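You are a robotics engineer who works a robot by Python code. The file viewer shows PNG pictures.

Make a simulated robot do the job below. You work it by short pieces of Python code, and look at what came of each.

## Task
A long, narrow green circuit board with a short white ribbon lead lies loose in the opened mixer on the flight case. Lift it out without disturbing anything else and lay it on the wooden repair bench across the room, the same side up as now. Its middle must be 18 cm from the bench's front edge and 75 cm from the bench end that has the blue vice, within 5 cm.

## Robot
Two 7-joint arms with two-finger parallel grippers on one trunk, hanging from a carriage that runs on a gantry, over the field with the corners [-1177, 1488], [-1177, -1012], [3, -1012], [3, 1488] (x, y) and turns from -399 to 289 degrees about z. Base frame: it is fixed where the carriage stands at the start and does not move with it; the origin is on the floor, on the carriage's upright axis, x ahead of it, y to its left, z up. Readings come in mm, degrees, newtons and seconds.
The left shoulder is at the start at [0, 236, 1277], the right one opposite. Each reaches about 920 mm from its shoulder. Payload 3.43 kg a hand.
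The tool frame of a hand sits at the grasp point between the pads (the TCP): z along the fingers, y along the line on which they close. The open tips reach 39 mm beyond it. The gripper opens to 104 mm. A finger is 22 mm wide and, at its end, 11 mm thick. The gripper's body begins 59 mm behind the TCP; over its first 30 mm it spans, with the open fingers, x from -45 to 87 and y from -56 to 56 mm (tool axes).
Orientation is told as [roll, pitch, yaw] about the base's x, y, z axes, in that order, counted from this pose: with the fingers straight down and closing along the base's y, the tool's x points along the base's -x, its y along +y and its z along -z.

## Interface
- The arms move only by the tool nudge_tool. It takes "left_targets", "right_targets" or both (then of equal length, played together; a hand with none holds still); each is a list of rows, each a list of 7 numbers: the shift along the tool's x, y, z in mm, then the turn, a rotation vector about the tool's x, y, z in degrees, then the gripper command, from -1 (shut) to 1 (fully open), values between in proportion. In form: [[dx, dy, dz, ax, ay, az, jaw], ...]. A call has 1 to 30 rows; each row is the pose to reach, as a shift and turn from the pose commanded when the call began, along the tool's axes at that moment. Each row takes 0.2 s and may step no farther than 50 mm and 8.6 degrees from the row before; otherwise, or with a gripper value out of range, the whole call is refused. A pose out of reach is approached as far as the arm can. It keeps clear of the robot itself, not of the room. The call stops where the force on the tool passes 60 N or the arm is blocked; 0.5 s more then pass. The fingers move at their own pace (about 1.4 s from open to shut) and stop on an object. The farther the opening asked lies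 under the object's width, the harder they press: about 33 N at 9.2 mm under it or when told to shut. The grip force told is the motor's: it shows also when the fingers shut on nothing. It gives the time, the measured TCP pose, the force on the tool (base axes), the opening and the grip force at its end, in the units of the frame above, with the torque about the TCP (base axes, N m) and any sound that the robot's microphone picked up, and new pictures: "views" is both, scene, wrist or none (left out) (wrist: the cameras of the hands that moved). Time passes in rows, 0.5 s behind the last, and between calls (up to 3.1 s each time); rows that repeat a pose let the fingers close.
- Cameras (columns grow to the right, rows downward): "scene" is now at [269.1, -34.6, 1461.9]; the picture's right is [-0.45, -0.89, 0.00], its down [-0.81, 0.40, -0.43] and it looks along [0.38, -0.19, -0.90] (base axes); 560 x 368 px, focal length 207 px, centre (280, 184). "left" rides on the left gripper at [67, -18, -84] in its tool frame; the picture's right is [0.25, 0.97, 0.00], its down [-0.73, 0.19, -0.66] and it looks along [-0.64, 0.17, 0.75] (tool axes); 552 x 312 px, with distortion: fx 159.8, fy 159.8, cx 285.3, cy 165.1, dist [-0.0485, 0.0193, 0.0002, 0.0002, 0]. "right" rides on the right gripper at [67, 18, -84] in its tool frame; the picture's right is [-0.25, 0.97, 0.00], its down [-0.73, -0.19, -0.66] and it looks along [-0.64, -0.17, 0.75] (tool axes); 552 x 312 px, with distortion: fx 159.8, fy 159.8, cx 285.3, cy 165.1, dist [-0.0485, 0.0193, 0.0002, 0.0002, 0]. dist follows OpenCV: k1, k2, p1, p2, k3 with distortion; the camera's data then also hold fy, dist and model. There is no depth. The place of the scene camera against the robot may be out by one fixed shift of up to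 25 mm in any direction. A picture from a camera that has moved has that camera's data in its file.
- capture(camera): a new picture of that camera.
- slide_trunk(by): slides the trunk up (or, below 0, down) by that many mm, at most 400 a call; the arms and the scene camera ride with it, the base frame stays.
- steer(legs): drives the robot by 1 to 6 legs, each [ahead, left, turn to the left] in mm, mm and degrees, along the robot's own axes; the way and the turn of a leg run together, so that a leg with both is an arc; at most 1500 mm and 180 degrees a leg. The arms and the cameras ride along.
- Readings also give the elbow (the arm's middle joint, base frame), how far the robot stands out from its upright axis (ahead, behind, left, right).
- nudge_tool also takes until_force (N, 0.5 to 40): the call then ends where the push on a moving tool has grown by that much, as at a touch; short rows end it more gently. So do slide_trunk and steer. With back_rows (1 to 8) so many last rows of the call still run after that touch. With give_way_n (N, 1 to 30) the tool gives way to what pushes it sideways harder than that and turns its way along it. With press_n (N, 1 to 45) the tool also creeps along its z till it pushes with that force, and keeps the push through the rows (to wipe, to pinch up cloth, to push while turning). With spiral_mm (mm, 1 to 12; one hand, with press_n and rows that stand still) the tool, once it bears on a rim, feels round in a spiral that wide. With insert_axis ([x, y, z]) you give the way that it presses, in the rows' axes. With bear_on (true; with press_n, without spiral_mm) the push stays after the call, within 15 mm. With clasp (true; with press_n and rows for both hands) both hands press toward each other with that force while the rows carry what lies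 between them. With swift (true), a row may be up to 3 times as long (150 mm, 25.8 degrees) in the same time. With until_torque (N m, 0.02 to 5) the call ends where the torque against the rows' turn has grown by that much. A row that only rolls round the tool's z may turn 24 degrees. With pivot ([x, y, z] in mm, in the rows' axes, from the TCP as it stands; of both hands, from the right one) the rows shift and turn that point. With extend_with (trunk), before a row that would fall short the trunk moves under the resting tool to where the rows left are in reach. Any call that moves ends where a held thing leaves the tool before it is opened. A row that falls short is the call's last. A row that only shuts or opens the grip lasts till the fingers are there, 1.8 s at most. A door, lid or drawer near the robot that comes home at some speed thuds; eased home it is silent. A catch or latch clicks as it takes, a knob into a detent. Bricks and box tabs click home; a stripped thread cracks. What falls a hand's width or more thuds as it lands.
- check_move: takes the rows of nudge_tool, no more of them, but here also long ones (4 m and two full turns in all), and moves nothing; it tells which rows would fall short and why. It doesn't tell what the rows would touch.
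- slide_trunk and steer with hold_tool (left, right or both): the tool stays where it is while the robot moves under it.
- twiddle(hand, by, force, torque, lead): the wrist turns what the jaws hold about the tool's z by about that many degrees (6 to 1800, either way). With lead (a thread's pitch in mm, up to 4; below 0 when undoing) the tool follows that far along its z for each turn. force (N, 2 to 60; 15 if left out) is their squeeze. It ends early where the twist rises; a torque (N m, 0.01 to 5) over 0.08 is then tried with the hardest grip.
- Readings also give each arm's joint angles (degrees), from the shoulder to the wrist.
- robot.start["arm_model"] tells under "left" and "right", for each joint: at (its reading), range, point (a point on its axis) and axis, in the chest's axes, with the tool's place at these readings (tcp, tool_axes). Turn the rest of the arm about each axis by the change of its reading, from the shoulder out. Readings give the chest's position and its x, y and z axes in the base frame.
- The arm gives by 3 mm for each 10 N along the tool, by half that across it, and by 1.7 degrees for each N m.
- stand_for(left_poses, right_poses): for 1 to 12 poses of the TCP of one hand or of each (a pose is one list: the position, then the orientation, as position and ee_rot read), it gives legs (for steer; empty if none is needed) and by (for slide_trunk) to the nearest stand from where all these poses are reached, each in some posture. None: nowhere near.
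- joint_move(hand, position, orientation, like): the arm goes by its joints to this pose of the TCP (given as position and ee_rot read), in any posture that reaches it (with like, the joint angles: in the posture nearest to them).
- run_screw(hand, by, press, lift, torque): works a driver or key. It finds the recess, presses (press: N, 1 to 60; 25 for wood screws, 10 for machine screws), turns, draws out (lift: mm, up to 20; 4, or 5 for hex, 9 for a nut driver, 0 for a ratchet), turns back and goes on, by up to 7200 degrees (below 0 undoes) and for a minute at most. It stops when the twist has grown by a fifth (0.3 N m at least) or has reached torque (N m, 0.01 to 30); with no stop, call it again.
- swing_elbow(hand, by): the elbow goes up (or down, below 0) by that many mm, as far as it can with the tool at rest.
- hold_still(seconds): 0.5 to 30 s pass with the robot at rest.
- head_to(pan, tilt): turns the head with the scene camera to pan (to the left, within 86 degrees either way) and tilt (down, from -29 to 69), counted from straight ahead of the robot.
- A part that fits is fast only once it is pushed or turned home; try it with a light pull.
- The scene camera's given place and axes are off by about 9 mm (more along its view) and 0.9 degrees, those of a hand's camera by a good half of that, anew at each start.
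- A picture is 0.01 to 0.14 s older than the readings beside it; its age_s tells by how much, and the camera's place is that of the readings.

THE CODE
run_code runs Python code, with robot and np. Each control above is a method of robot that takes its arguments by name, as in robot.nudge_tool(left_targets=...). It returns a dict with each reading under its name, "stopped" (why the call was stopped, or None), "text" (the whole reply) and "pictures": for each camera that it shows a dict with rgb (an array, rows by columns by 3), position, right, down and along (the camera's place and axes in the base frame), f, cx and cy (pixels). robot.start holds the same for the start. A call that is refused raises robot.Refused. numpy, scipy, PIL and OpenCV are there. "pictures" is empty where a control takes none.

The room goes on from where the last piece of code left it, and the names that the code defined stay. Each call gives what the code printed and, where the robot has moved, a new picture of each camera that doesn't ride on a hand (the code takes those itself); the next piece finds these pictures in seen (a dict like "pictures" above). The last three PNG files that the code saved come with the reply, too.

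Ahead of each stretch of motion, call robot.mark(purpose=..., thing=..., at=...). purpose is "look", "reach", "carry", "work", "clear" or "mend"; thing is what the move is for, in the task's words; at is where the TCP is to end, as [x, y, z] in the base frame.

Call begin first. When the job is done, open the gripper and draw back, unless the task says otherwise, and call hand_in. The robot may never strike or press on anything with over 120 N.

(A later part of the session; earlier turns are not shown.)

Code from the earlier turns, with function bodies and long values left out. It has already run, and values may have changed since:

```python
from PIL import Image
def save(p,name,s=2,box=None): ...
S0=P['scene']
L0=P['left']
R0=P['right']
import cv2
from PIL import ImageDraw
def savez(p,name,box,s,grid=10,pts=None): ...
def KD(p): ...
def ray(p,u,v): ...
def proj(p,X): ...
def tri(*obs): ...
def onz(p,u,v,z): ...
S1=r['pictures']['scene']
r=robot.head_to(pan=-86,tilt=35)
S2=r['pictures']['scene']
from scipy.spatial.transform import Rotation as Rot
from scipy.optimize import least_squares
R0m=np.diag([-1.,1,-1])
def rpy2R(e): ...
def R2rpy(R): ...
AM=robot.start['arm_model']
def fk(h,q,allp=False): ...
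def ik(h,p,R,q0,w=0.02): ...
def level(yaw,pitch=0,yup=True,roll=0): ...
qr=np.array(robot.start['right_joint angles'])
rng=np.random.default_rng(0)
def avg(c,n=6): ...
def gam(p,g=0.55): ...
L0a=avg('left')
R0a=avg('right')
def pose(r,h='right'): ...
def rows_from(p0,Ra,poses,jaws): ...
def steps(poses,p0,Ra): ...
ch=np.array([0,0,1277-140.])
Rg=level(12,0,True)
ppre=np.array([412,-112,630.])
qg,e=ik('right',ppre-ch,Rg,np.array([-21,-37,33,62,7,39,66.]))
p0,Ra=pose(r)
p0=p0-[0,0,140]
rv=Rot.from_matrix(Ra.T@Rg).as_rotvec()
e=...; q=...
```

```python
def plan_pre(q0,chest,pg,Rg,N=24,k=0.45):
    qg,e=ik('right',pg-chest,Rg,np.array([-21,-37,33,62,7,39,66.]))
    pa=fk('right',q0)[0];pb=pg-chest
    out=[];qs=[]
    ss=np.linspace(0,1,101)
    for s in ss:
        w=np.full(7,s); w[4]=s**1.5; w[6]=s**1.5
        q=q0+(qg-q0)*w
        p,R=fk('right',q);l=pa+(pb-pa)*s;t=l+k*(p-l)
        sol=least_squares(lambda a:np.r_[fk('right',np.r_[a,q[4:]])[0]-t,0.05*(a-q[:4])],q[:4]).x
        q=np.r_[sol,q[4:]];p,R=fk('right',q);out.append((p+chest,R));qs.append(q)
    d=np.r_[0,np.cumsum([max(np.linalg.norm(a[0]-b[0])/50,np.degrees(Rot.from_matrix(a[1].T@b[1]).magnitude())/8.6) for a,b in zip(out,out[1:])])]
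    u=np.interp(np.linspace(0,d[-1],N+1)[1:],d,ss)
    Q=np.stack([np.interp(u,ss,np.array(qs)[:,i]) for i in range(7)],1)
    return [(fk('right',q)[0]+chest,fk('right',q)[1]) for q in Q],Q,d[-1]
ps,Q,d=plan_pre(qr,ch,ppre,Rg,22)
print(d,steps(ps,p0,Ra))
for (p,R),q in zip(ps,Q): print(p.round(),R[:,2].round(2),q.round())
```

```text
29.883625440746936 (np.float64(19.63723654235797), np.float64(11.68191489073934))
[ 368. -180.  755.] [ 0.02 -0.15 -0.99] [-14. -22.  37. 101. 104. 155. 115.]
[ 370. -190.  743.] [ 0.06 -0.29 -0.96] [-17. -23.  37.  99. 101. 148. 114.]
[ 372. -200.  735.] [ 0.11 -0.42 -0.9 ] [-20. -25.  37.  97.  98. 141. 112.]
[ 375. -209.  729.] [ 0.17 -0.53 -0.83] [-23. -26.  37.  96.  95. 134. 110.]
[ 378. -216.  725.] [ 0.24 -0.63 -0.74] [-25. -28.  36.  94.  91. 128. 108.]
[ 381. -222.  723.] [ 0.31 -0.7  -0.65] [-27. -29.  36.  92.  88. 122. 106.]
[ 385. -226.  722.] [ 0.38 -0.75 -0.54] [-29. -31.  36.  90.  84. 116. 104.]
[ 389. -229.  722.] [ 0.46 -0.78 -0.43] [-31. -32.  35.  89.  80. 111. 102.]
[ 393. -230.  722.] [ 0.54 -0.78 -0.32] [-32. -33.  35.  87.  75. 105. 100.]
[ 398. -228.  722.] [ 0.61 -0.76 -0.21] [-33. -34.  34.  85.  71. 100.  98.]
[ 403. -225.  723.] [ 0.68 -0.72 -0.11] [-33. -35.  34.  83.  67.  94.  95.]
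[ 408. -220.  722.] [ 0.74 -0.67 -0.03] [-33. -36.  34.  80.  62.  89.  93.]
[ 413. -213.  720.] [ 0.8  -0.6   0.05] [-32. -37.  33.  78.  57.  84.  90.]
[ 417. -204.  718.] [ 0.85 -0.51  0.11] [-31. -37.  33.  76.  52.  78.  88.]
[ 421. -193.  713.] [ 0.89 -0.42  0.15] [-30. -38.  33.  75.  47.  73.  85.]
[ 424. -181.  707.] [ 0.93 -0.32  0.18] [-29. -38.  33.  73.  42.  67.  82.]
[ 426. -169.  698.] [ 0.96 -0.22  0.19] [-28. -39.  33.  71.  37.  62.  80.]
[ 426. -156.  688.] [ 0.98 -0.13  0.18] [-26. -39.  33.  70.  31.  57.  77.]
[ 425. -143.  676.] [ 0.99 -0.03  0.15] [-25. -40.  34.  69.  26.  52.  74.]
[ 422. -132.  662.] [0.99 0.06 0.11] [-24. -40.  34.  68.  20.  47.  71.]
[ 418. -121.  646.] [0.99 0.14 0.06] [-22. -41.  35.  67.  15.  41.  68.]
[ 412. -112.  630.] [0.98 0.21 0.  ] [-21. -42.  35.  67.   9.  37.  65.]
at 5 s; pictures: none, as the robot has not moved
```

```python
def plan_opt(q0,qg,chest,N=24,K=7,lam=0.55):
    def build(x): return np.vstack([q0,x.reshape(K-1,7),qg])
    lo,hi=np.array(AM['right']['range']).T
    def f(x):
        Q=build(x);F=[fk('right',q) for q in Q];res=[]
        for a,b in zip(F,F[1:]):
            res+=[(b[0]-a[0])*0.3,np.degrees(Rot.from_matrix(a[1].T@b[1]).as_rotvec())]
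        res.append((lam*np.diff(Q,axis=0)*[2,2,2,2,1,1,1]).ravel());return np.concatenate(res)
    x0=np.array([q0+(qg-q0)*s for s in np.linspace(0,1,K+1)[1:-1]]).ravel()
    Q=build(least_squares(f,x0,max_nfev=20).x)
    from scipy.interpolate import CubicSpline
    Q=CubicSpline(np.linspace(0,1,K+1),Q)(np.linspace(0,1,N+1)[1:])
    return [(fk('right',q)[0]+chest,fk('right',q)[1]) for q in Q],Q
ps,Q=plan_opt(qr,qg,ch,27)
print(steps(ps,p0,Ra))
for (p,R),q in zip(ps,Q): print(p.round(),R[:,2].round(2),q.round())
```

```text
(np.float64(11.87765727754134), np.float64(9.801071668046271))
[ 369. -174.  762.] [ 0.01 -0.11 -0.99] [-13. -21.  37. 101. 102. 161. 112.]
[ 371. -179.  755.] [ 0.02 -0.21 -0.98] [-16. -21.  37.  99.  98. 157. 108.]
[ 373. -183.  749.] [ 0.04 -0.31 -0.95] [-18. -21.  37.  97.  95. 154. 105.]
[ 376. -188.  743.] [ 0.07 -0.41 -0.91] [-21. -21.  37.  95.  92. 150. 102.]
[ 378. -191.  738.] [ 0.1  -0.5  -0.86] [-23. -22.  37.  93.  89. 146.  99.]
[ 381. -195.  734.] [ 0.13 -0.59 -0.8 ] [-25. -22.  37.  91.  86. 142.  96.]
[ 383. -198.  731.] [ 0.18 -0.66 -0.73] [-28. -22.  36.  89.  83. 138.  93.]
[ 386. -201.  727.] [ 0.23 -0.73 -0.65] [-30. -23.  36.  87.  80. 134.  91.]
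[ 388. -202.  724.] [ 0.28 -0.77 -0.57] [-31. -24.  35.  85.  77. 130.  89.]
[ 391. -204.  721.] [ 0.34 -0.81 -0.48] [-33. -24.  35.  83.  74. 125.  87.]
[ 393. -204.  718.] [ 0.41 -0.83 -0.39] [-34. -25.  34.  81.  72. 121.  85.]
[ 396. -204.  715.] [ 0.48 -0.83 -0.3 ] [-35. -26.  34.  79.  69. 116.  83.]
[ 398. -203.  712.] [ 0.54 -0.81 -0.21] [-36. -27.  33.  78.  66. 111.  81.]
[ 401. -201.  708.] [ 0.61 -0.78 -0.12] [-37. -28.  33.  76.  63. 106.  80.]
[ 403. -199.  705.] [ 0.68 -0.73 -0.04] [-37. -30.  32.  74.  60. 101.  78.]
[ 405. -195.  701.] [ 0.74 -0.67  0.02] [-37. -31.  32.  73.  57.  96.  77.]
[ 407. -191.  697.] [ 0.79 -0.6   0.08] [-36. -32.  31.  71.  53.  91.  76.]
[ 408. -185.  692.] [ 0.84 -0.52  0.13] [-36. -33.  31.  70.  49.  86.  75.]
[ 409. -179.  687.] [ 0.89 -0.43  0.16] [-34. -34.  31.  69.  45.  80.  73.]
[ 409. -172.  681.] [ 0.92 -0.34  0.18] [-33. -36.  31.  68.  41.  75.  72.]
[ 410. -164.  675.] [ 0.95 -0.25  0.19] [-32. -37.  31.  68.  37.  70.  71.]
[ 410. -156.  668.] [ 0.97 -0.17  0.18] [-30. -38.  32.  67.  33.  64.  70.]
[ 410. -147.  661.] [ 0.98 -0.08  0.16] [-28. -39.  32.  67.  28.  59.  69.]
[ 411. -138.  654.] [0.99 0.   0.14] [-26. -40.  33.  67.  23.  53.  68.]
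[ 411. -129.  646.] [0.99 0.08 0.1 ] [-24. -40.  33.  66.  19.  48.  67.]
[ 411. -120.  638.] [0.99 0.15 0.05] [-23. -41.  34.  66.  14.  42.  66.]
[ 412. -112.  630.] [0.98 0.21 0.  ] [-21. -42.  35.  67.   9.  37.  65.]
at 5 s; pictures: none, as the robot has not moved
```

```python
Rg=level(12,0,False)
qg,e=ik('right',ppre-ch,Rg,np.array([-21,-37,33,62,7,39,-115.]));print(qg.round(),e)
ps,Q=plan_opt(qr,qg,ch,24,lam=0.4)
print(steps(ps,p0,Ra))
for (p,R),q in zip(ps,Q): print(p.round(),R[:,2].round(2),R[:,0].round(2),q.round())
```

```text
[ -21.  -42.   35.   67.    9.   37. -115.] 0.0015819499082037117
(np.float64(20.27413022939078), np.float64(16.533661644790726))
[ 369. -183.  756.] [-0.04 -0.13 -0.99] [-0.98 -0.19  0.06] [-12. -20.  37.  98.  95. 167. 100.]
[ 372. -197.  744.] [-0.07 -0.27 -0.96] [-0.92 -0.36  0.17] [-14. -19.  38.  93.  85. 169.  86.]
[ 375. -211.  735.] [-0.1  -0.41 -0.91] [-0.81 -0.49  0.31] [-16. -17.  38.  88.  75. 170.  72.]
[ 377. -223.  728.] [-0.12 -0.55 -0.83] [-0.66 -0.57  0.48] [-18. -16.  37.  83.  66. 171.  58.]
[ 377. -235.  725.] [-0.14 -0.68 -0.72] [-0.48 -0.59  0.65] [-20. -14.  37.  79.  56. 171.  45.]
[ 378. -245.  725.] [-0.14 -0.79 -0.59] [-0.27 -0.54  0.79] [-22. -13.  35.  74.  48. 170.  33.]
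[ 377. -252.  727.] [-0.13 -0.89 -0.44] [-0.04 -0.44  0.9 ] [-23. -12.  34.  70.  39. 169.  22.]
[ 376. -257.  730.] [-0.1  -0.96 -0.27] [ 0.19 -0.29  0.94] [-25. -11.  32.  66.  32. 168.  11.]
[ 374. -259.  734.] [-0.06 -0.99 -0.1 ] [ 0.4  -0.11  0.91] [-26. -10.  30.  63.  25. 165.   1.]
[ 373. -259.  739.] [-0.   -1.    0.08] [0.6  0.06 0.8 ] [-27. -10.  29.  59.  18. 162.  -8.]
[ 371. -256.  743.] [ 0.07 -0.96  0.25] [0.75 0.22 0.63] [-28. -10.  27.  57.  13. 158. -16.]
[ 369. -250.  745.] [ 0.15 -0.9   0.41] [0.86 0.33 0.4 ] [-28. -11.  25.  54.   8. 153. -24.]
[ 369. -242.  746.] [ 0.25 -0.81  0.54] [0.91 0.38 0.14] [-28. -13.  24.  53.   4. 147. -32.]
[ 369. -231.  744.] [ 0.35 -0.69  0.64] [ 0.92  0.36 -0.11] [-27. -14.  23.  51.   1. 140. -39.]
[ 370. -220.  740.] [ 0.45 -0.56  0.7 ] [ 0.89  0.28 -0.35] [-26. -17.  23.  51.  -2. 132. -45.]
[ 373. -207.  734.] [ 0.55 -0.42  0.72] [ 0.83  0.15 -0.54] [-25. -19.  23.  51.  -4. 123. -52.]
[ 376. -193.  724.] [ 0.64 -0.29  0.71] [ 0.74 -0.03 -0.67] [-24. -22.  23.  52.  -6. 114. -58.]
[ 379. -178.  713.] [ 0.72 -0.17  0.67] [ 0.64 -0.22 -0.74] [-23. -25.  24.  53.  -7. 104. -64.]
[ 383. -164.  701.] [ 0.8  -0.07  0.6 ] [ 0.53 -0.41 -0.74] [-22. -28.  25.  55.  -7.  94. -71.]
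[ 389. -151.  688.] [0.86 0.02 0.51] [ 0.42 -0.6  -0.68] [-21. -31.  27.  57.  -6.  83. -78.]
[ 395. -140.  674.] [0.91 0.09 0.4 ] [ 0.32 -0.76 -0.56] [-21. -34.  29.  59.  -4.  72. -86.]
[ 401. -131.  659.] [0.95 0.14 0.28] [ 0.25 -0.88 -0.4 ] [-21. -37.  31.  62.  -1.  61. -95.]
[ 407. -122.  645.] [0.97 0.18 0.14] [ 0.2  -0.96 -0.2 ] [ -21.  -40.   33.   64.    3.   49. -104.]
[ 412. -112.  630.] [0.98 0.21 0.  ] [ 0.21 -0.98 -0.  ] [ -21.  -42.   35.   67.    9.   37. -115.]
at 5 s; pictures: none, as the robot has not moved
```

```python
Rg=level(12,0,True)
qg,e=ik('right',ppre-ch,Rg,np.array([-21,-37,33,62,7,39,65.]))
def show(r,h='right'):
    print('stopped',r['stopped'],'t',r['time'])
    for k in r:
        if k.startswith(h) or k in('robot x, y, heading','chest position','left_position','trunk travel left (down, up)') or 'sound' in k: print('  ',k,r[k])
ppre=np.array([412,-112,622.])
robot.mark(purpose='reach',thing='long narrow green circuit board',at=ppre.tolist())
r=robot.head_to(pan=-8,tilt=62); S3=r['pictures']['scene']
r=robot.slide_trunk(by=-140); show(r)
S4=avg('scene',4);L4=avg('left',4);R4=avg('right',4)
ch=np.array(r['chest position']);q0=np.array(r['right_joint angles'])
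qg,e=ik('right',ppre-ch,Rg,qg)
ps,Q=plan_opt(q0,qg,ch,30)
ps[-1]=(ppre,Rg)
p0,Ra=pose(r)
print(steps(ps,p0,Ra))
rows=rows_from(p0,Ra,ps,np.linspace(1,0.3,30))
c=robot.check_move(right_targets=rows);print(c['text'])
```

```text
stopped None t 9.4
   left_position [515.6, 221.6, 774.3]
   right_position [366.4, -168.5, 769.0]
   right_ee_rot [0.0, 0.0, 0.0]
   right_wrist_force [-0.4, 0.0, 0.0]
   right_ft_torque [-0.06, 0.01, -0.05]
   right_opening 104.1
   right_grasp_force 0.1
   right_joint angles [-10.3, -20.9, 36.3, 102.7, 105.8, 163.9, 116.1]
   right_elbow [21.4, -231.0, 839.8]
   trunk travel left (down, up) [-150.0, 490.0]
   robot x, y, heading [-0.5, 2.5, -0.1]
   chest position [-0.2, -0.1, 1136.7]
(np.float64(10.920747331913919), np.float64(8.821902279787473))
right hand would fall short: row 22, 23, 24, 25, 26, 27, 28, 29, 30 (row 22: joint 5 at its end (1 is at the shoulder); short by 3.0 mm and 142.0 degrees; another posture of the arm reaches the last pose; with extend_with the robot looks for a place from which the rows are in reach)
at 9 s; pictures: scene
```

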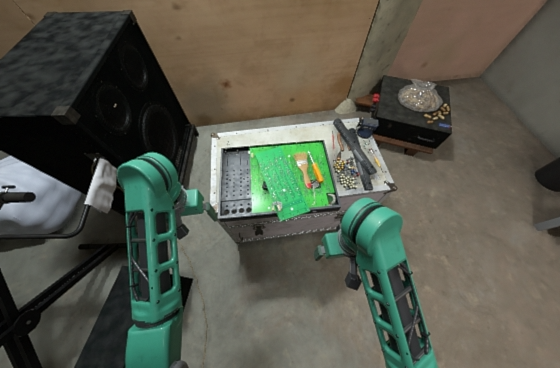

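```python
savez(S4,'s.png',(210,130,350,240),8)
savez(gam(L4,0.7),'l.png',(0,30,280,230),4,20)
savez(gam(R4,0.7),'r.png',(260,140,400,250),8)
```

```text
at 9 s; pictures: s.png, l.png, r.png
```

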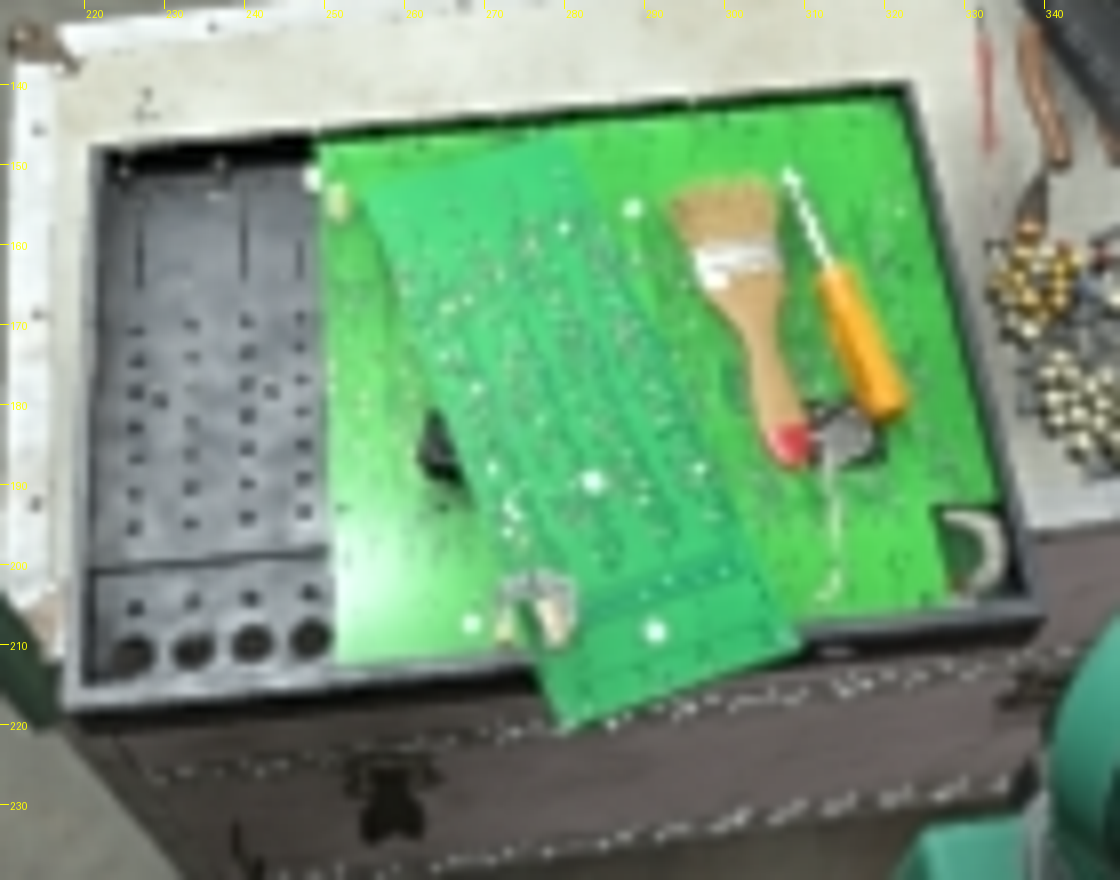

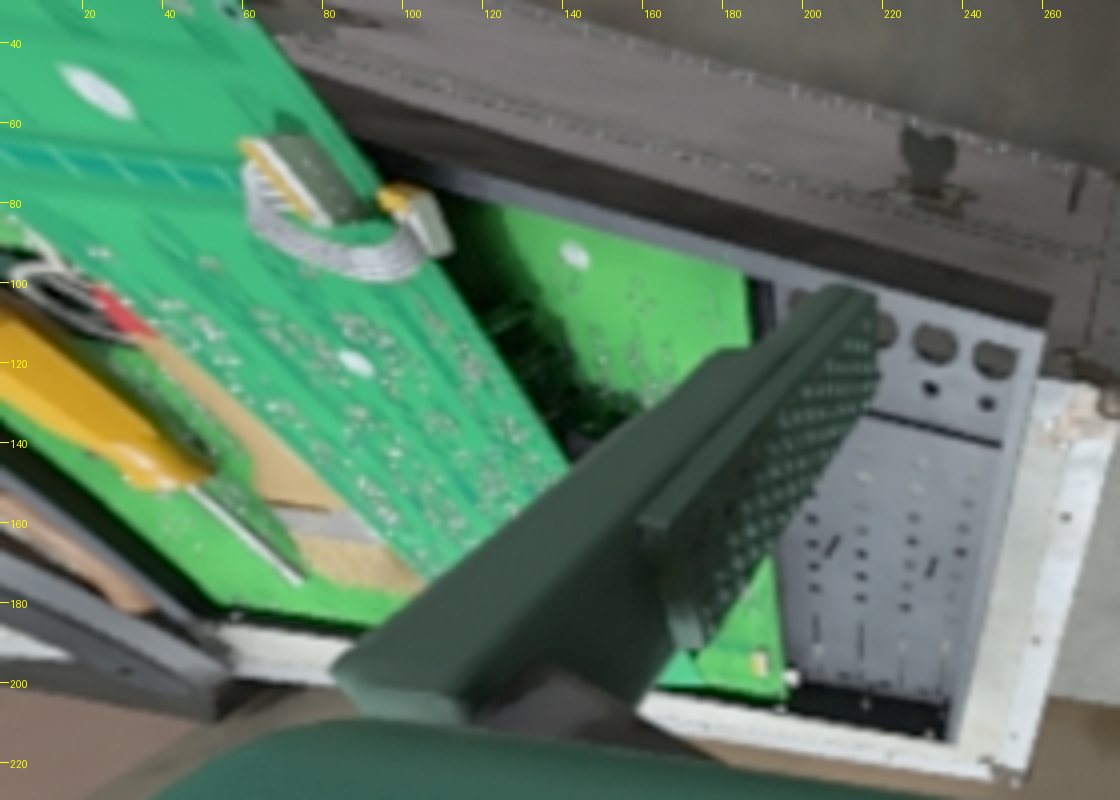

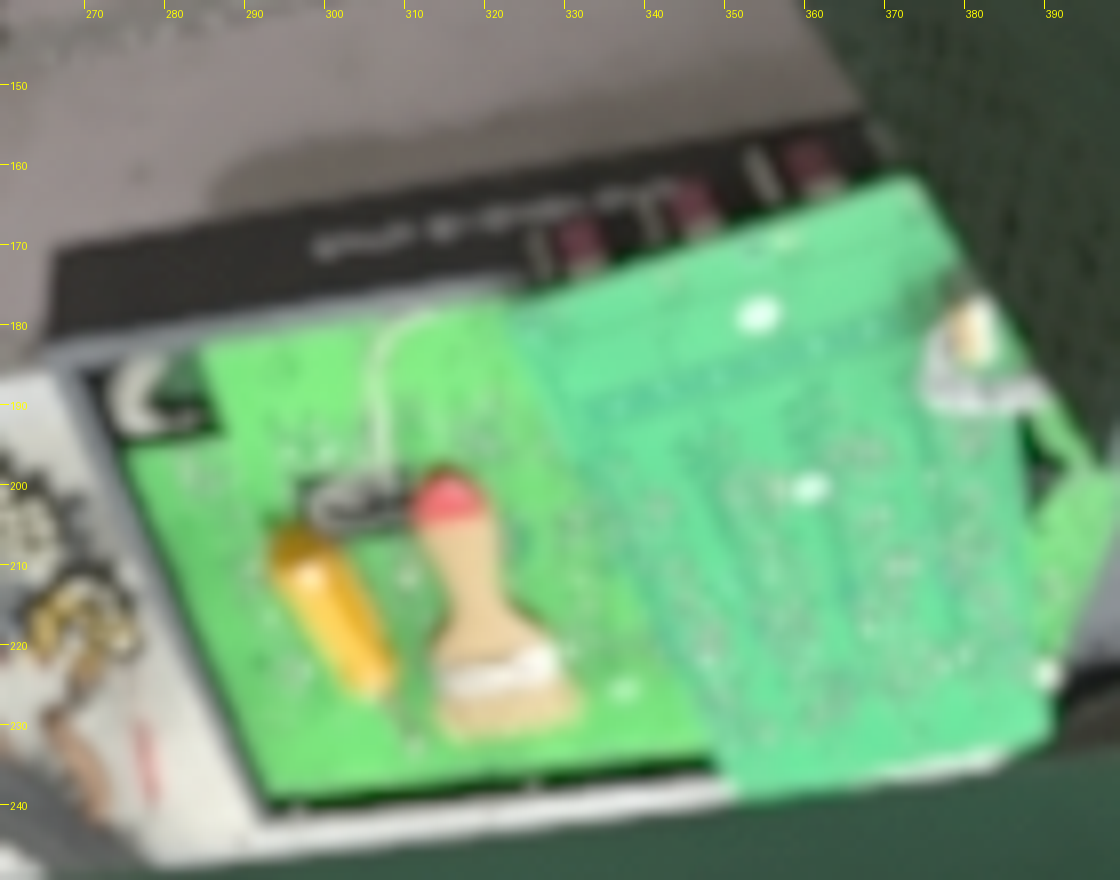

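```python
for p in (S0,S1,S2,S3,S4): p['cam']='S'
for p in (L0,L4): p['cam']='L'
for p in (R0,R4): p['cam']='R'
obs={
'dot1':[(S0,261.8,210.3),(L0,127,48.5),(R0,337,140.5),(S4,291.4,208.3),(L4,23.8,52.2),(R4,354.3,178.8)],
'dot2':[(S0,251,196.5),(L0,148.8,93),(R0,344,161.2),(S4,283.5,189.6),(L4,88.3,120),(R4,360.8,200.4)],
'nearL':[(S0,255.3,224),(L0,149.5,30),(S4,279.8,221.3),(R4,373.5,160.5)],
'nearR':[(S0,277.5,207.3),(L0,77,22),(R0,312,139.8),(S4,310.3,210.3),(R4,321,178.3)],
'farR':[(S0,235.5,158.5),(R0,340,203),(S4,279.5,145.5),(R4,351.5,239.7)],
'farL':[(S0,215,171),(S4,254,153),(L4,176,200.3)],
'sdtip':[(S0,262,155.5),(L0,123.5,142),(R0,307,198),(S4,308,151),(L4,74.5,174.5),(R4,311.5,233)],
'mixFR':[(S0,272,142.5),(L0,104.5,151),(R0,290.5,208.5),(S4,323.3,139.5),(R4,291.3,242.3)],
'maindot':[(S0,242.3,214.8),(L0,185,74.5),(S4,268.4,207.3),(L4,143,93.2)],
'maindot2':[(S0,246.7,164.3),(R0,329,192),(S4,288.5,155.5),(R4,337.5,225.6)],
'mixNL':[(S0,201.5,239.5),(L0,268.5,87.5),(R0,442,117),(S4,217.2,218.5),(L4,261.5,111.5)],
'mixNLb':[(L0,269,83.5),(L4,263,103.5)],
'mixNR':[(R0,268.8,146.8),(S4,339.7,206),(R4,264.5,182.5)],
'mixNRb':[(R0,270,139.8),(R4,266,170.8)],
'white':[(S0,210.2,171.2),(S4,248.5,151.8),(L0,214,165.7),(L4,197.2,198.7)],
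'pot1':[(R0,320,133),(R4,331.7,167)],
'pot3':[(R0,341.5,125),(R4,360,157.3)],
}
def corr(p,d):
    A=np.stack([p['right'],p['down'],p['along']],1)
    B=A@Rot.from_rotvec(np.radians(d[3:6])).as_matrix()
    q=dict(p);q['position']=p['position']+A@d[:3];q['right'],q['down'],q['along']=B.T;return q
def bundle(obs,extra=None,verbose=True):
    names=list(obs);X0=np.array([tri(*obs[n])[0] for n in names])
    sig=np.r_[[12,12,14],[.6]*3,[3,3,4],[.35]*3,[3,3,4],[.35]*3]
    ix={'S':0,'L':6,'R':12}
    def f(x):
        res=[x[:18]/sig];X=x[18:].reshape(-1,3);cache={}
        for n,Xi in zip(names,X):
            for p,u,v in obs[n]:
                if id(p) not in cache: cache[id(p)]=corr(p,x[ix[p['cam']]:ix[p['cam']]+6])
                res.append((proj(cache[id(p)],Xi)[0]-[u,v])/0.5)
        return np.concatenate(res)
    s=least_squares(f,np.r_[np.zeros(18),X0.ravel()],loss='soft_l1',x_scale='jac',max_nfev=30)
    X=dict(zip(names,s.x[18:].reshape(-1,3)));D={k:s.x[i:i+6] for k,i in ix.items()}
    if verbose:
        print({k:v.round(2) for k,v in D.items()})
        for n in names: print(n,X[n].round(1),[np.abs(proj(corr(p,D[p['cam']]),X[n])[0]-[u,v]).max().round(1).item() for p,u,v in obs[n]])
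    return X,D
X,D=bundle(obs)
```

```text
{'S': array([-11.39, -10.83,  -8.06,  -0.35,   0.3 ,  -0.1 ]), 'L': array([-1.72,  1.13,  1.21,  0.04, -0.05, -0.08]), 'R': array([-6.98, -1.45,  0.69,  0.21,  0.12, -0.16])}
dot1 [552.2 -82.4 629.2] [0.4, 0.1, 0.0, 0.3, 0.1, 0.2]
dot2 [629.8 -65.9 630. ] [0.5, 0.2, 0.1, 0.2, 0.0, 0.4]
nearL [514.2 -41.7 615.9] [1.6, 0.3, 1.6, 4.0]
nearR [ 535.9 -147.4  626.8] [0.3, 0.0, 0.3, 0.9, 0.3]
farR [845.8 -80.6 624.9] [0.5, 0.4, 0.2, 0.1]
farL [815.1  29.5 631.6] [0.9, 0.4, 0.5]
sdtip [ 817.8 -203.8  600.4] [0.4, 0.3, 0.5, 0.1, 0.0, 0.1]
mixFR [ 878.3 -285.6  593.7] [0.7, 0.4, 0.0, 0.5, 0.8]
maindot [583.4  -0.9 591.8] [0.3, 0.1, 0.3, 0.1]
maindot2 [ 813.7 -115.7  588.6] [0.3, 0.2, 0.2, 0.2]
mixNL [559.9 190.8 607.3] [0.9, 0.2, 0.5, 0.4, 0.2]
mixNLb [563.1 189.2 563.6] [0.1, 0.0]
mixNR [ 547.  -273.5  598.4] [0.3, 0.5, 0.2]
mixNRb [ 545.  -272.9  561.4] [0.0, 0.0]
white [857.9  56.2 588.8] [0.1, 0.2, 0.2, 0.1]
pot1 [ 536.1 -120.3  600. ] [0.4, 0.3]
pot3 [528.9 -60.4 594.5] [0.2, 0.1]
at 9 s; pictures: none, as the robot has not moved
```

```python
ppre=np.array([425,-100,610.])
qg,e=ik('right',ppre-ch,Rg,qg);print(qg,e)
robot.mark(purpose='reach',thing='long narrow green circuit board',at=ppre.tolist())
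r=robot.joint_move(hand='right',position=ppre.tolist(),orientation=R2rpy(Rg).tolist(),like=qg.tolist());show(r)
R5=avg('right',8);R5['cam']='R'
def upright(p,name,box,s,g=0.6):
    savez(gam(p,g),name,box,s,10 if s>4 else 20);Image.open(name).rotate(90,expand=True).save(name)
upright(R5,'r.png',(100,0,480,312),3)
```

```text
[-22.99196255 -35.71508174  32.86210622  60.71760405   9.94739709
  39.20517422  63.0289387 ] 0.0017949673768360983
stopped None t 13.3
   left_position [515.8, 221.7, 774.1]
   right_position [426.4, -100.0, 609.0]
   right_ee_rot [90.0, 0.0, -78.1]
   right_wrist_force [-0.1, 0.2, 0.1]
   right_ft_torque [-0.06, 0.04, 0.0]
   right_opening 104.1
   right_grasp_force 0.0
   right_joint angles [-23.1, -31.4, 23.6, 66.8, 11.1, 38.1, 62.4]
   right_elbow [-60.8, -263.3, 837.5]
   trunk travel left (down, up) [-150.0, 490.0]
   robot x, y, heading [-0.5, 2.5, -0.1]
   chest position [-0.1, -0.6, 1139.7]
at 13 s; pictures: scene, r.png
```

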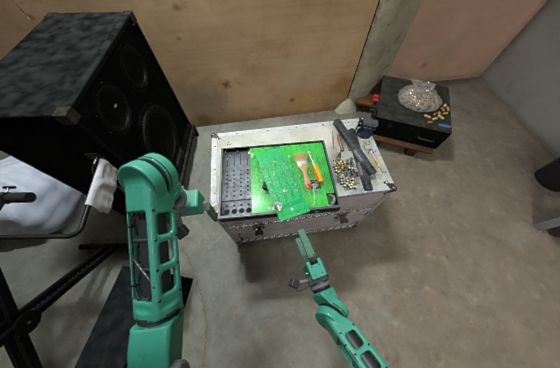

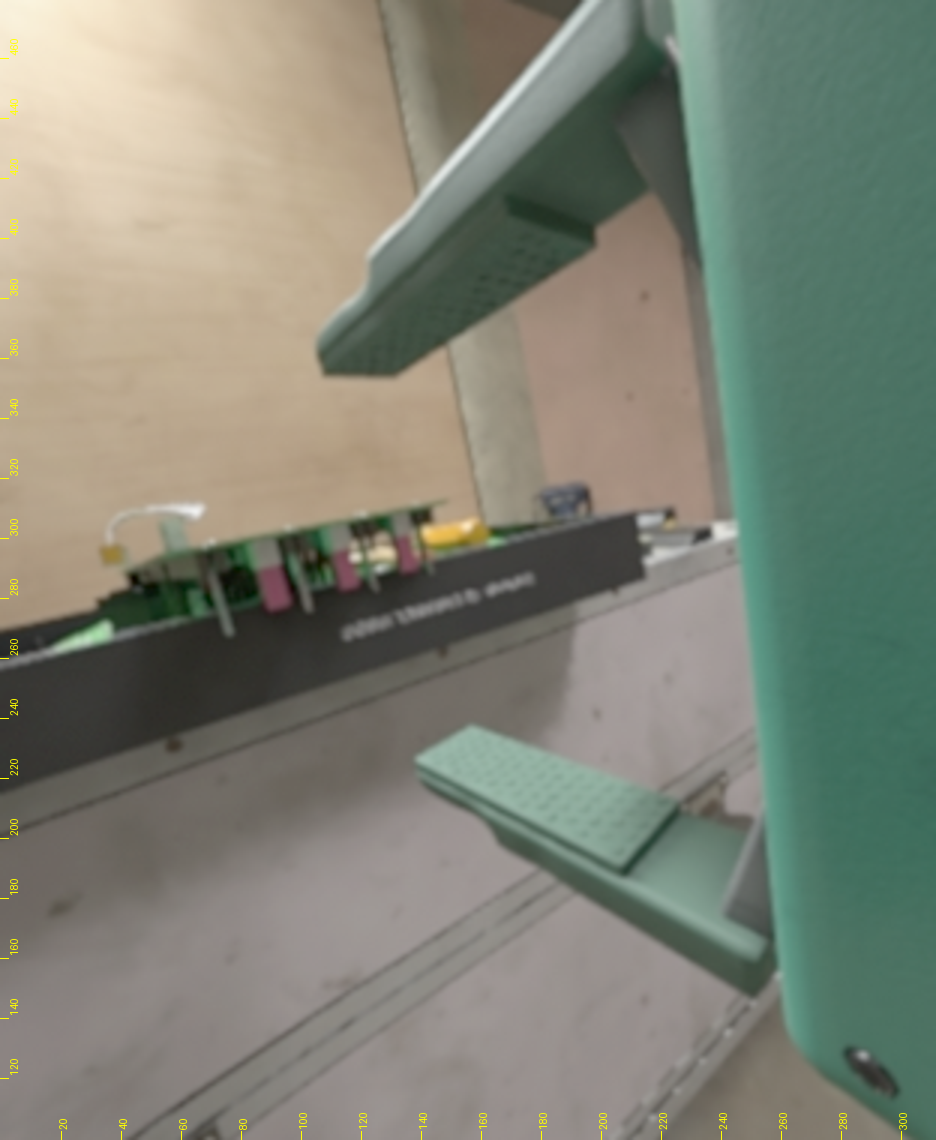

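```python
def virt(p,yaw,pitch,f,W,H,cx=None,cy=None):
    y_,p_=np.radians([yaw,pitch])
    a=np.array([np.cos(y_)*np.cos(p_),np.sin(y_)*np.cos(p_),-np.sin(p_)]);rt=np.array([np.sin(y_),-np.cos(y_),0]);dn=np.cross(a,rt)
    cx=W/2 if cx is None else cx;cy=H/2 if cy is None else cy
    u,v=np.meshgrid(np.arange(W),np.arange(H))
    Xs=p['position']+100*(a+((u-cx)/f)[...,None]*rt+((v-cy)/f)[...,None]*dn)
    return dict(position=p['position'],right=rt,down=dn,along=a,f=f,cx=cx,cy=cy,rgb=sample(p,Xs))
def fproj(p,Xs):
    d=Xs-p['position'];z=d@p['along'];x=d@p['right']/z;y=d@p['down']/z
    k=p.get('dist',np.zeros(5));r2=x*x+y*y;s=1+k[0]*r2+k[1]*r2*r2
    xd=x*s+2*k[2]*x*y+k[3]*(r2+2*x*x);yd=y*s+k[2]*(r2+2*y*y)+2*k[3]*x*y
    return np.where(z>0,p['f']*xd+p['cx'],-99),np.where(z>0,p['f']*yd+p['cy'],-99)
def sample(p,Xs):
    u,v=fproj(p,Xs);return cv2.remap(p['rgb'],u.astype(np.float32),v.astype(np.float32),cv2.INTER_CUBIC)
def sharp(p,s=1.0,k=1.3):
    q=dict(p);a=p['rgb'].astype(float);q['rgb']=np.clip(a+k*(a-cv2.GaussianBlur(a,(0,0),s)),0,255).astype(np.uint8);return q
def plane(p,o,e1,e2,r1,r2,s,name,grid=10,pts=None):
    # picture's right = e1, down = e2
    a,b=np.meshgrid(np.arange(r1[0],r1[1],1/s),np.arange(r2[0],r2[1],1/s))
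    im=Image.fromarray(sample(p,np.array(o)+a[...,None]*np.array(e1)+b[...,None]*np.array(e2)));d=ImageDraw.Draw(im)
    for u in range(int(np.ceil(r1[0]/grid))*grid,int(r1[1]),grid):
        x=(u-r1[0])*s;d.line([x,0,x,8],fill='yellow');d.text((x+2,8),str(u),fill='yellow')
    for v in range(int(np.ceil(r2[0]/grid))*grid,int(r2[1]),grid):
        y=(v-r2[0])*s;d.line([0,y,8,y],fill='yellow');d.text((10,y-4),str(v),fill='yellow')
    for (u,v) in (pts or []):
        x=(u-r1[0])*s;y=(v-r2[0])*s;d.ellipse([x-3,y-3,x+3,y+3],outline='red')
    im.save(name)
hd=12.2
ax=np.array([np.cos(np.radians(hd)),np.sin(np.radians(hd)),0]);rt=np.array([ax[1],-ax[0],0]);up=np.array([0,0,1.])
O=np.array([524,-92,629.])
R5=avg('right',16);R5['cam']='R'
plane(gam(sharp(corr(R5,D['R'])),.5),O,rt,-up,(-80,70),(-35,50),8,'a.png')
plane(gam(sharp(corr(L0a,D['L'])),.8),O,rt,-ax,(-100,100),(-130,30),5,'b.png')
plane(gam(sharp(corr(R4,D['R'])),.5),O,rt,-up,(-80,70),(-35,50),8,'c.png')
```

```text
at 13 s; pictures: a.png, b.png, c.png
```

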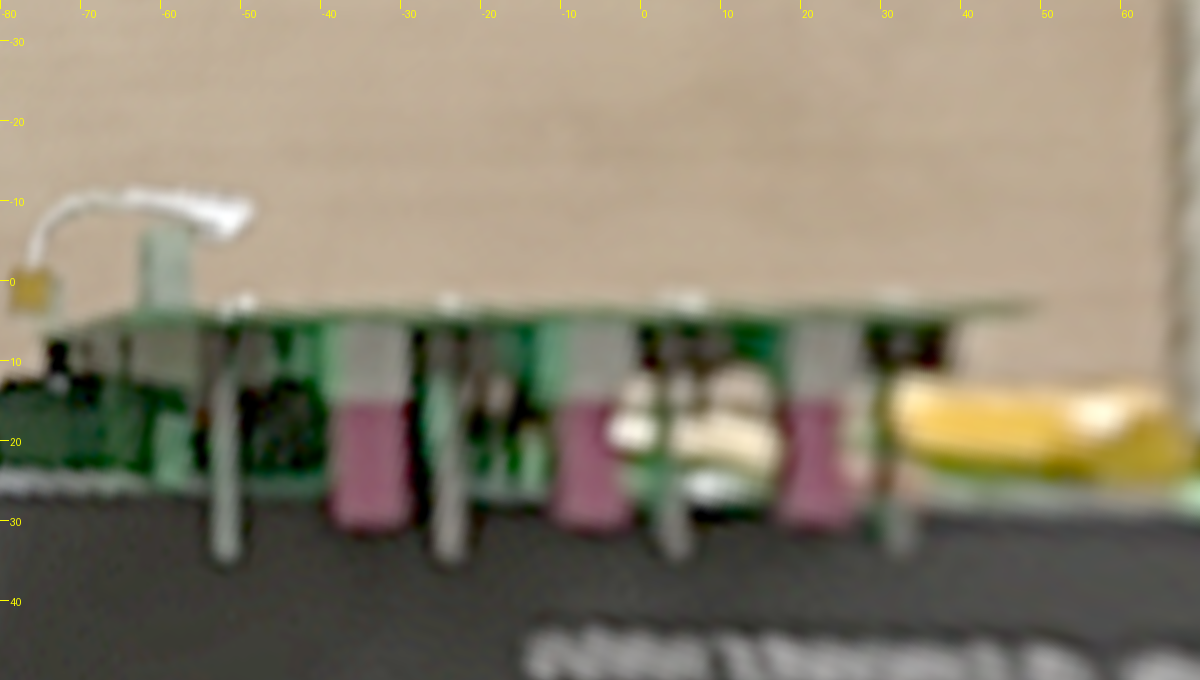

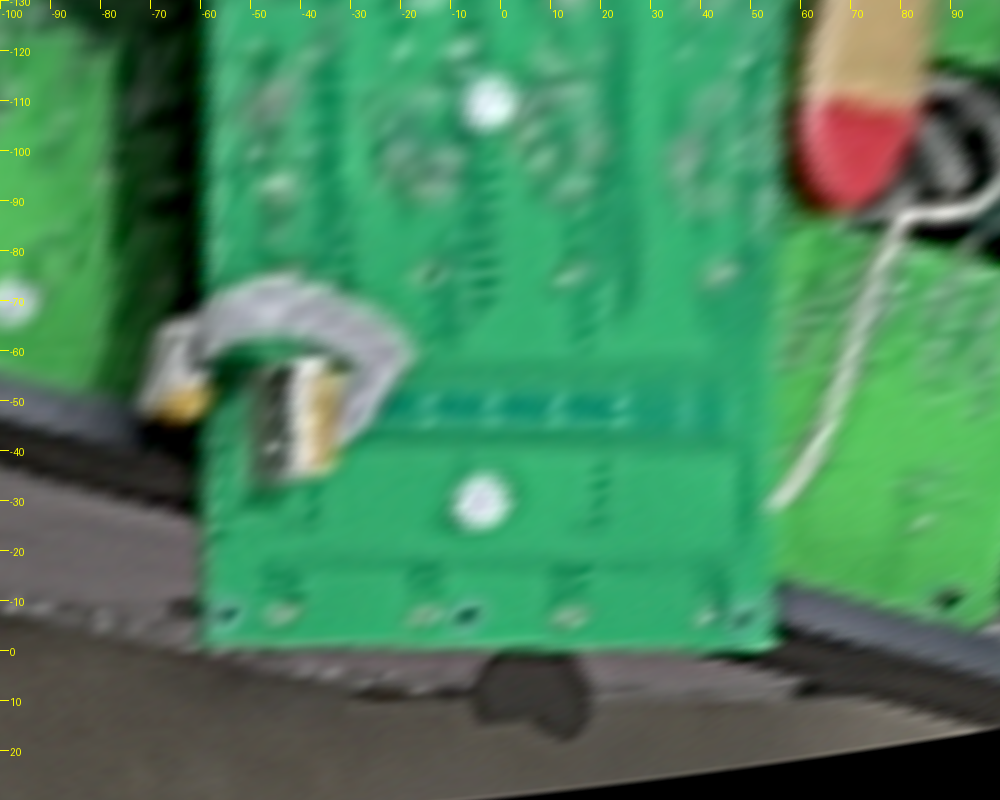

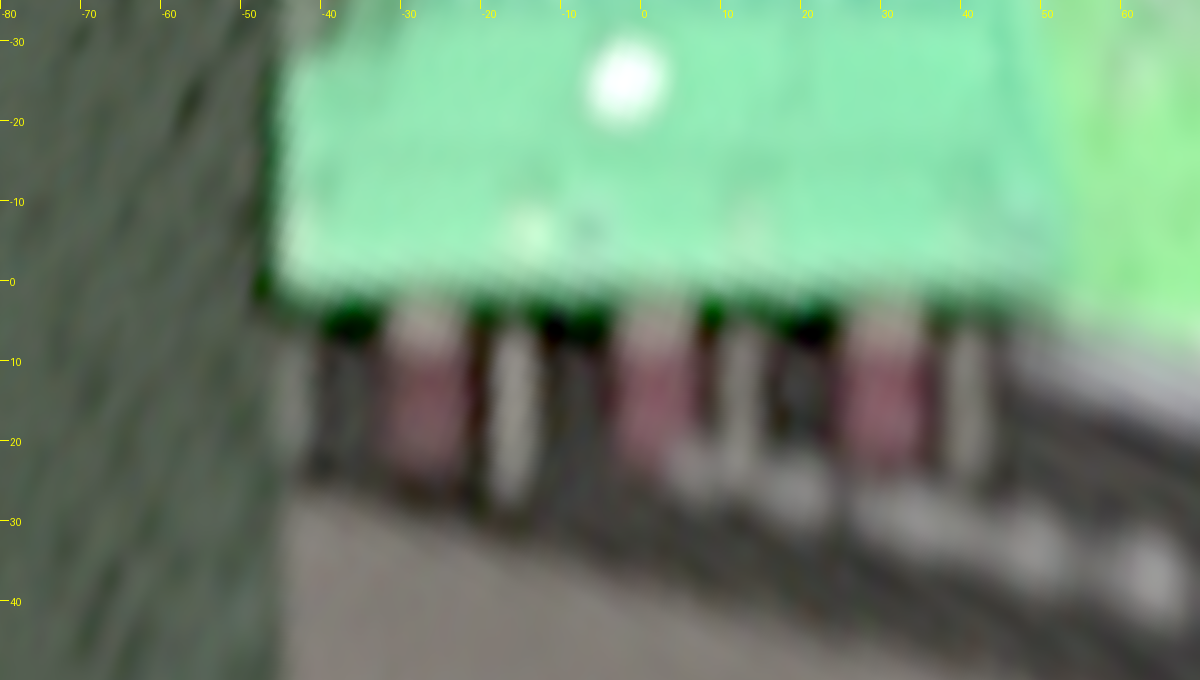

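```python
L5=avg('left',16);L5['cam']='L'
plane(gam(sharp(corr(L5,D['L'])),.45),O,rt,-ax,(-120,0),(-170,20),6,'b.png')
savez(gam(sharp(R5),.55),'a.png',(255,25,335,160),8)
savez(gam(sharp(R5),.55),'c.png',(170,90,430,240),5)
p,R=pose(r)
for sy in(-1,1):
  for sx in(-1,1):
    print(sx,sy,proj(R5,p+R@[11*sx,52*sy,39]).round(1),proj(corr(R5,D['R']),p+R@[11*sx,52*sy,39]).round(1))
print(R.T@(R5['position']-p))
```

```text
-1 -1 [[235.9 154.7]] [[242.5 156.6]]
1 -1 [[224.9 135.7]] [[232.1 137.5]]
-1 1 [[345.5 130.6]] [[353.5 133. ]]
1 1 [[345.  106.4]] [[353.9 108.9]]
[ 68.00535631  18.4        -84.59504425]
at 13 s; pictures: b.png, a.png, c.png
```

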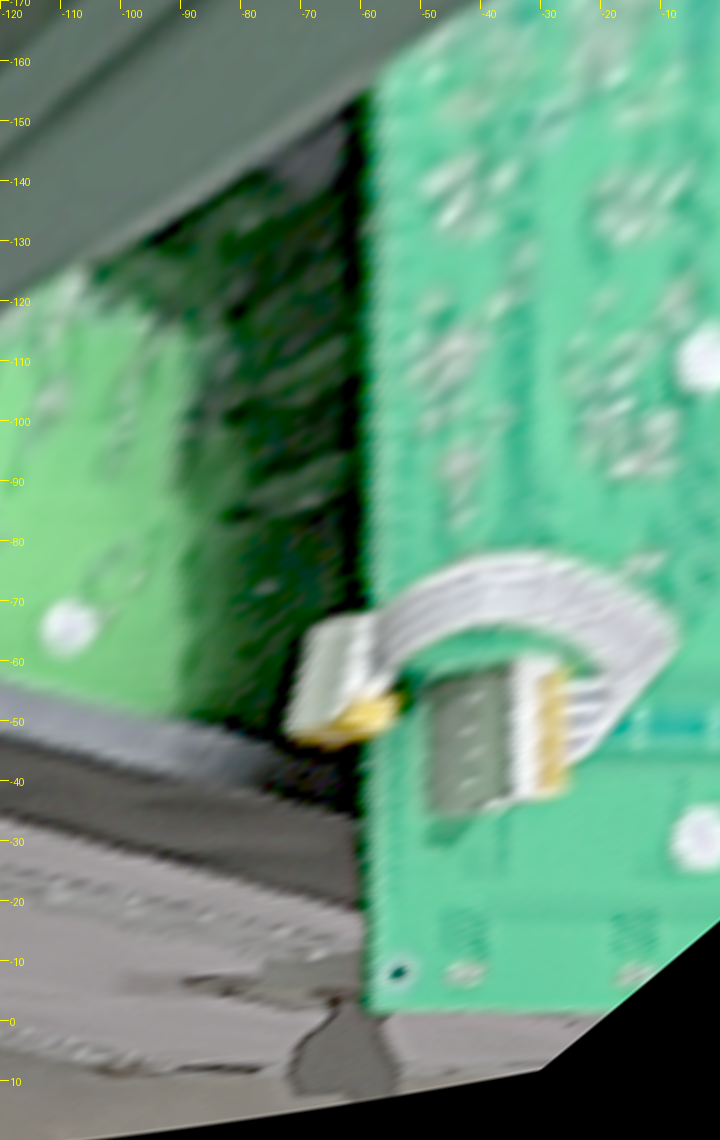

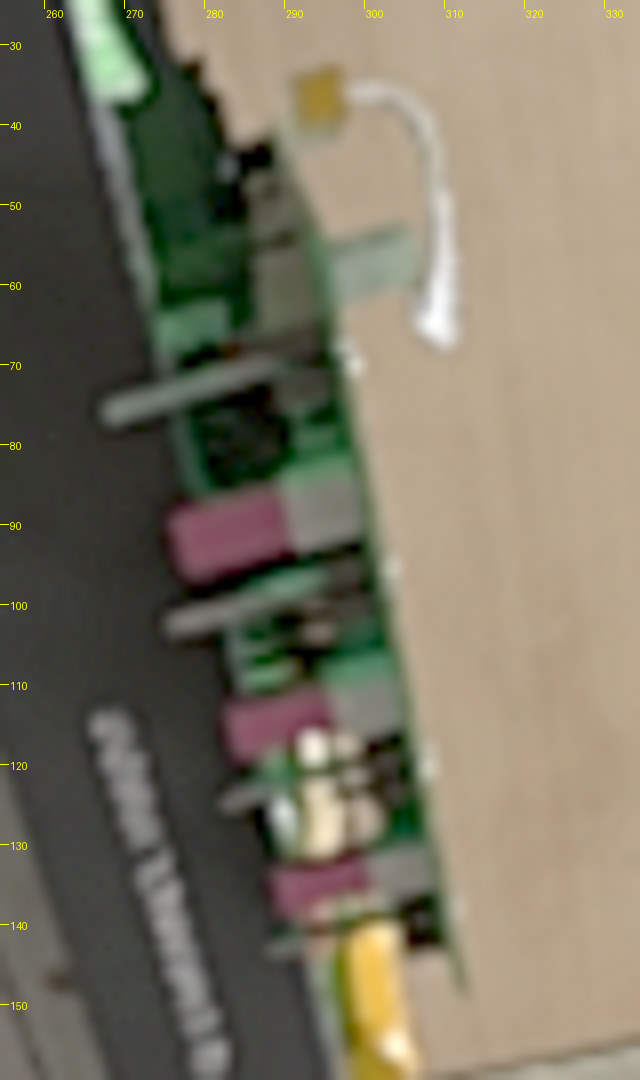

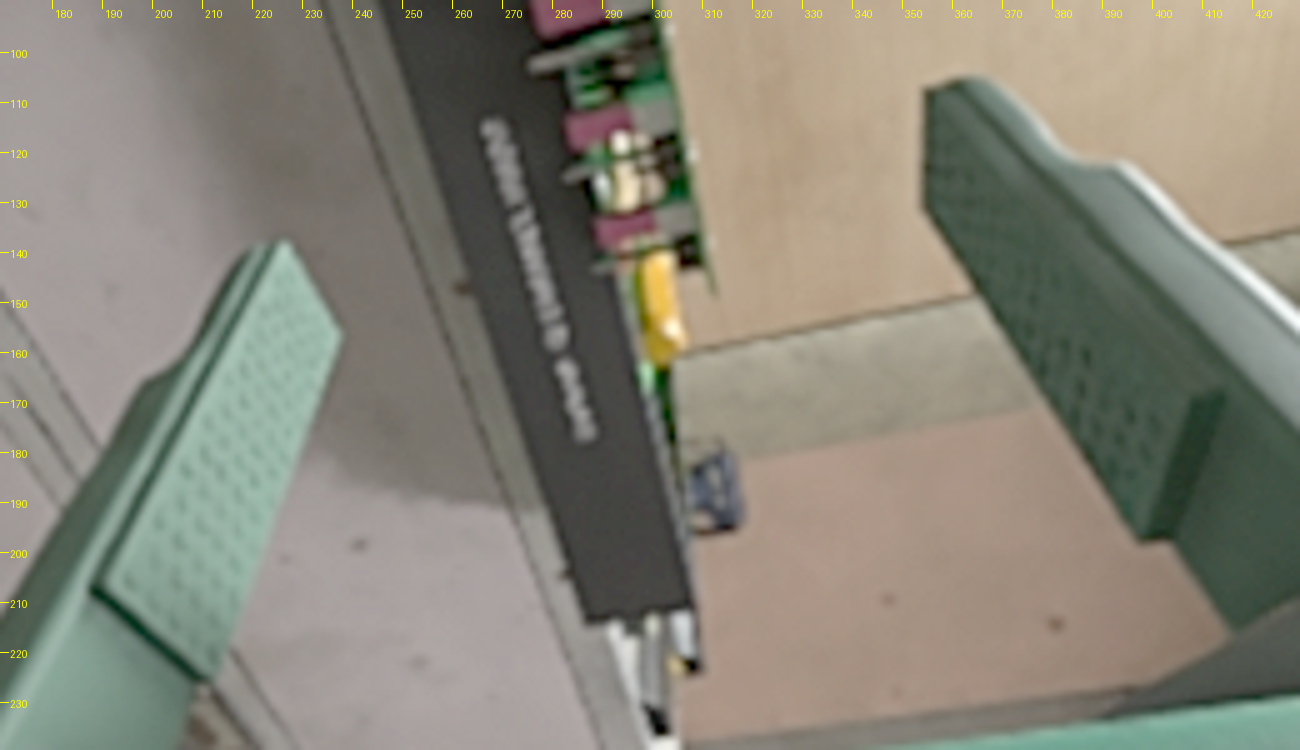

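```python
obs['nearL']=[(S0,255.3,224),(L0,149.5,30),(S4,279.8,221.3),(R5,294,52.5)]
obs['nearR']=obs['nearR']+[(R5,312.5,149)]
obs['mixNR']=obs['mixNR']+[(R5,308.5,211.5)]
obs['mixNRb']=obs['mixNRb']+[(R5,287,214.3)]
obs['farL']=obs['farL']+[(R5,289,41)]
obs['pot1']=obs['pot1']+[(R5,288.3,136.7)]
obs['pot3']=obs['pot3']+[(R5,275.8,92.8)]
obs['sol1']=[(L0,142.3,34.3),(R5,298,69.7)]
obs['sol2']=[(L0,125.3,32.8),(R5,303,95.2),(R4,357.3,169.7)]
obs['sol3']=[(L0,107.7,31),(R5,307.5,120.2)]
obs['led2']=[(R4,353.8,158),(R5,275.5,102.8)]
RT=dict(R5);p,R=pose(r)
for k in('right','down','along'): RT[k]=R.T@R5[k]
RT['position']=np.array([67,17.8,-84.3])
padpx={(-1,-1,0):(238.2,156.5),(1,-1,0):(226.3,137.3),(-1,1,0):(354.5,131.5),(1,1,0):(354.5,107.5),(1,-1,1):(189.5,206.5),(-1,-1,1):(210.5,225.5),(-1,1,1):(397.5,198),(1,1,1):(407,169.5)}
def padres(d,g):
    c=corr(RT,d);return np.concatenate([proj(c,[sx*g[0],sy*g[3+k],g[1+k]])[0]-uv for (sx,sy,k),uv in padpx.items()])
g0=np.array([11,39,-20,52,52.]);gs=np.array([2,5,20,1,1.])
s=least_squares(lambda x:np.r_[padres(x[:6],x[6:])/.5,x[:6]/[3,3,4,.35,.35,.35],(x[6:]-g0)/gs],np.r_[np.zeros(6),g0]);print(s.x.round(2),padres(s.x[:6],s.x[6:]).round(1))
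def bundle(obs):
    names=list(obs);X0=np.array([tri(*obs[n])[0] for n in names])
    sig=np.r_[[12,12,14],[.6]*3,[3,3,4],[.35]*3,[3,3,4],[.35]*3]
    ix={'S':0,'L':6,'R':12}
    def f(x):
        res=[x[:18]/sig,padres(x[12:18],x[18:23])/.5,(x[18:23]-g0)/gs];X=x[23:].reshape(-1,3);cache={}
        for n,Xi in zip(names,X):
            for p,u,v in obs[n]:
                if id(p) not in cache: cache[id(p)]=corr(p,x[ix[p['cam']]:ix[p['cam']]+6])
                res.append((np.array(fproj(cache[id(p)],Xi))-[u,v])/0.6)
        return np.concatenate(res)
    s=least_squares(f,np.r_[np.zeros(18),g0,X0.ravel()],loss='soft_l1',x_scale='jac',max_nfev=40)
    X=dict(zip(names,s.x[23:].reshape(-1,3)));D={k:s.x[i:i+6] for k,i in ix.items()}
    print({k:v.round(2) for k,v in D.items()},s.x[18:23].round(1))
    for n in names: print(n,X[n].round(1),'lat/along',np.round([(X[n]-O)@rt,(X[n]-O)@ax],1),[np.abs(proj(corr(p,D[p['cam']]),X[n])[0]-[u,v]).max().round(1).item() for p,u,v in obs[n]])
    return X,D
X,D=bundle(obs)
```

```text
[ -2.5   -0.49   3.5    0.08  -0.4   -0.11  10.24  34.8  -33.12  52.09
  52.47] [-1.1 -0.   0.1  0.7 -0.6 -0.3 -0.4 -0.2  0.2 -0.5  0.5 -0.4  0.2  0.7
  0.3 -0. ]
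{'S': array([-1.466e+01, -1.347e+01, -8.020e+00, -4.700e-01,  3.500e-01,
       -1.000e-02]), 'L': array([-0.54,  2.53,  3.13,  0.1 , -0.01, -0.1 ]), 'R': array([-3.17,  0.23,  3.52,  0.3 , -0.05, -0.19])} [ 10.2  34.5 -33.6  52.2  52.2]
dot1 [554.3 -80.7 628.5] lat/along [-4.6 32. ] [0.4, 0.2, 0.2, 0.1, 0.1, 0.2]
dot2 [631.9 -64.3 629. ] lat/along [ -4.3 111.3] [0.5, 0.2, 0.0, 0.2, 0.0, 0.4]
nearL [513.4 -31.8 627.3] lat/along [-61.1   2.3] [0.4, 0.1, 0.4, 0.1]
nearR [ 537.7 -144.8  627.4] lat/along [54.5  2.3] [0.4, 0.2, 0.3, 0.9, 0.2, 0.4]
farR [849.3 -79.  622.4] lat/along [ 56.1 320.7] [0.5, 0.5, 0.2, 0.1]
farL [821.3  29.5 627. ] lat/along [-55.9 316.3] [1.2, 0.9, 0.5, 0.2]
sdtip [ 820.1 -202.3  599. ] lat/along [170.4 266.1] [0.5, 0.3, 0.5, 0.2, 0.1, 0.2]
mixFR [ 880.6 -284.1  592.2] lat/along [263.1 307.9] [0.7, 0.4, 0.1, 0.6, 0.8]
maindot [585.    1.4 591.8] lat/along [-78.4  79.3] [0.5, 0.0, 0.3, 0.1]
maindot2 [ 816.6 -114.2  586.5] lat/along [ 83.6 281.3] [0.4, 0.2, 0.1, 0.2]
mixNL [562.6 192.6 604.6] lat/along [-270.    97.8] [0.6, 0.0, 0.9, 0.3, 0.2]
mixNLb [564.4 191.1 563.9] lat/along [-268.2   99.3] [0.1, 0.0]
mixNR [ 547.5 -270.2  600.4] lat/along [179.1 -14.7] [0.5, 0.4, 0.0, 0.1]
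mixNRb [ 548.8 -271.1  559.4] lat/along [180.3 -13.6] [0.2, 0.0, 0.2]
white [860.4  58.  587.4] lat/along [-75.6 360.5] [0.1, 0.2, 0.1, 0.1]
pot1 [ 538.2 -119.3  599.4] lat/along [29.7  8.1] [0.2, 0.7, 0.2]
pot3 [526.8 -61.8 599.3] lat/along [-28.9   9.1] [0.5, 0.6, 0.5]
sol1 [523.5 -46.2 628. ] lat/along [-44.9   9.2] [0.1, 0.1]
sol2 [529.4 -73.5 628.5] lat/along [-17.    9.2] [0.3, 1.0, 1.0]
sol3 [ 535.4 -102.8  628.1] lat/along [13.   8.9] [0.2, 0.2]
led2 [527.9 -72.5 595.9] lat/along [-18.3   7.9] [0.4, 0.2]
at 13 s; pictures: none, as the robot has not moved
```

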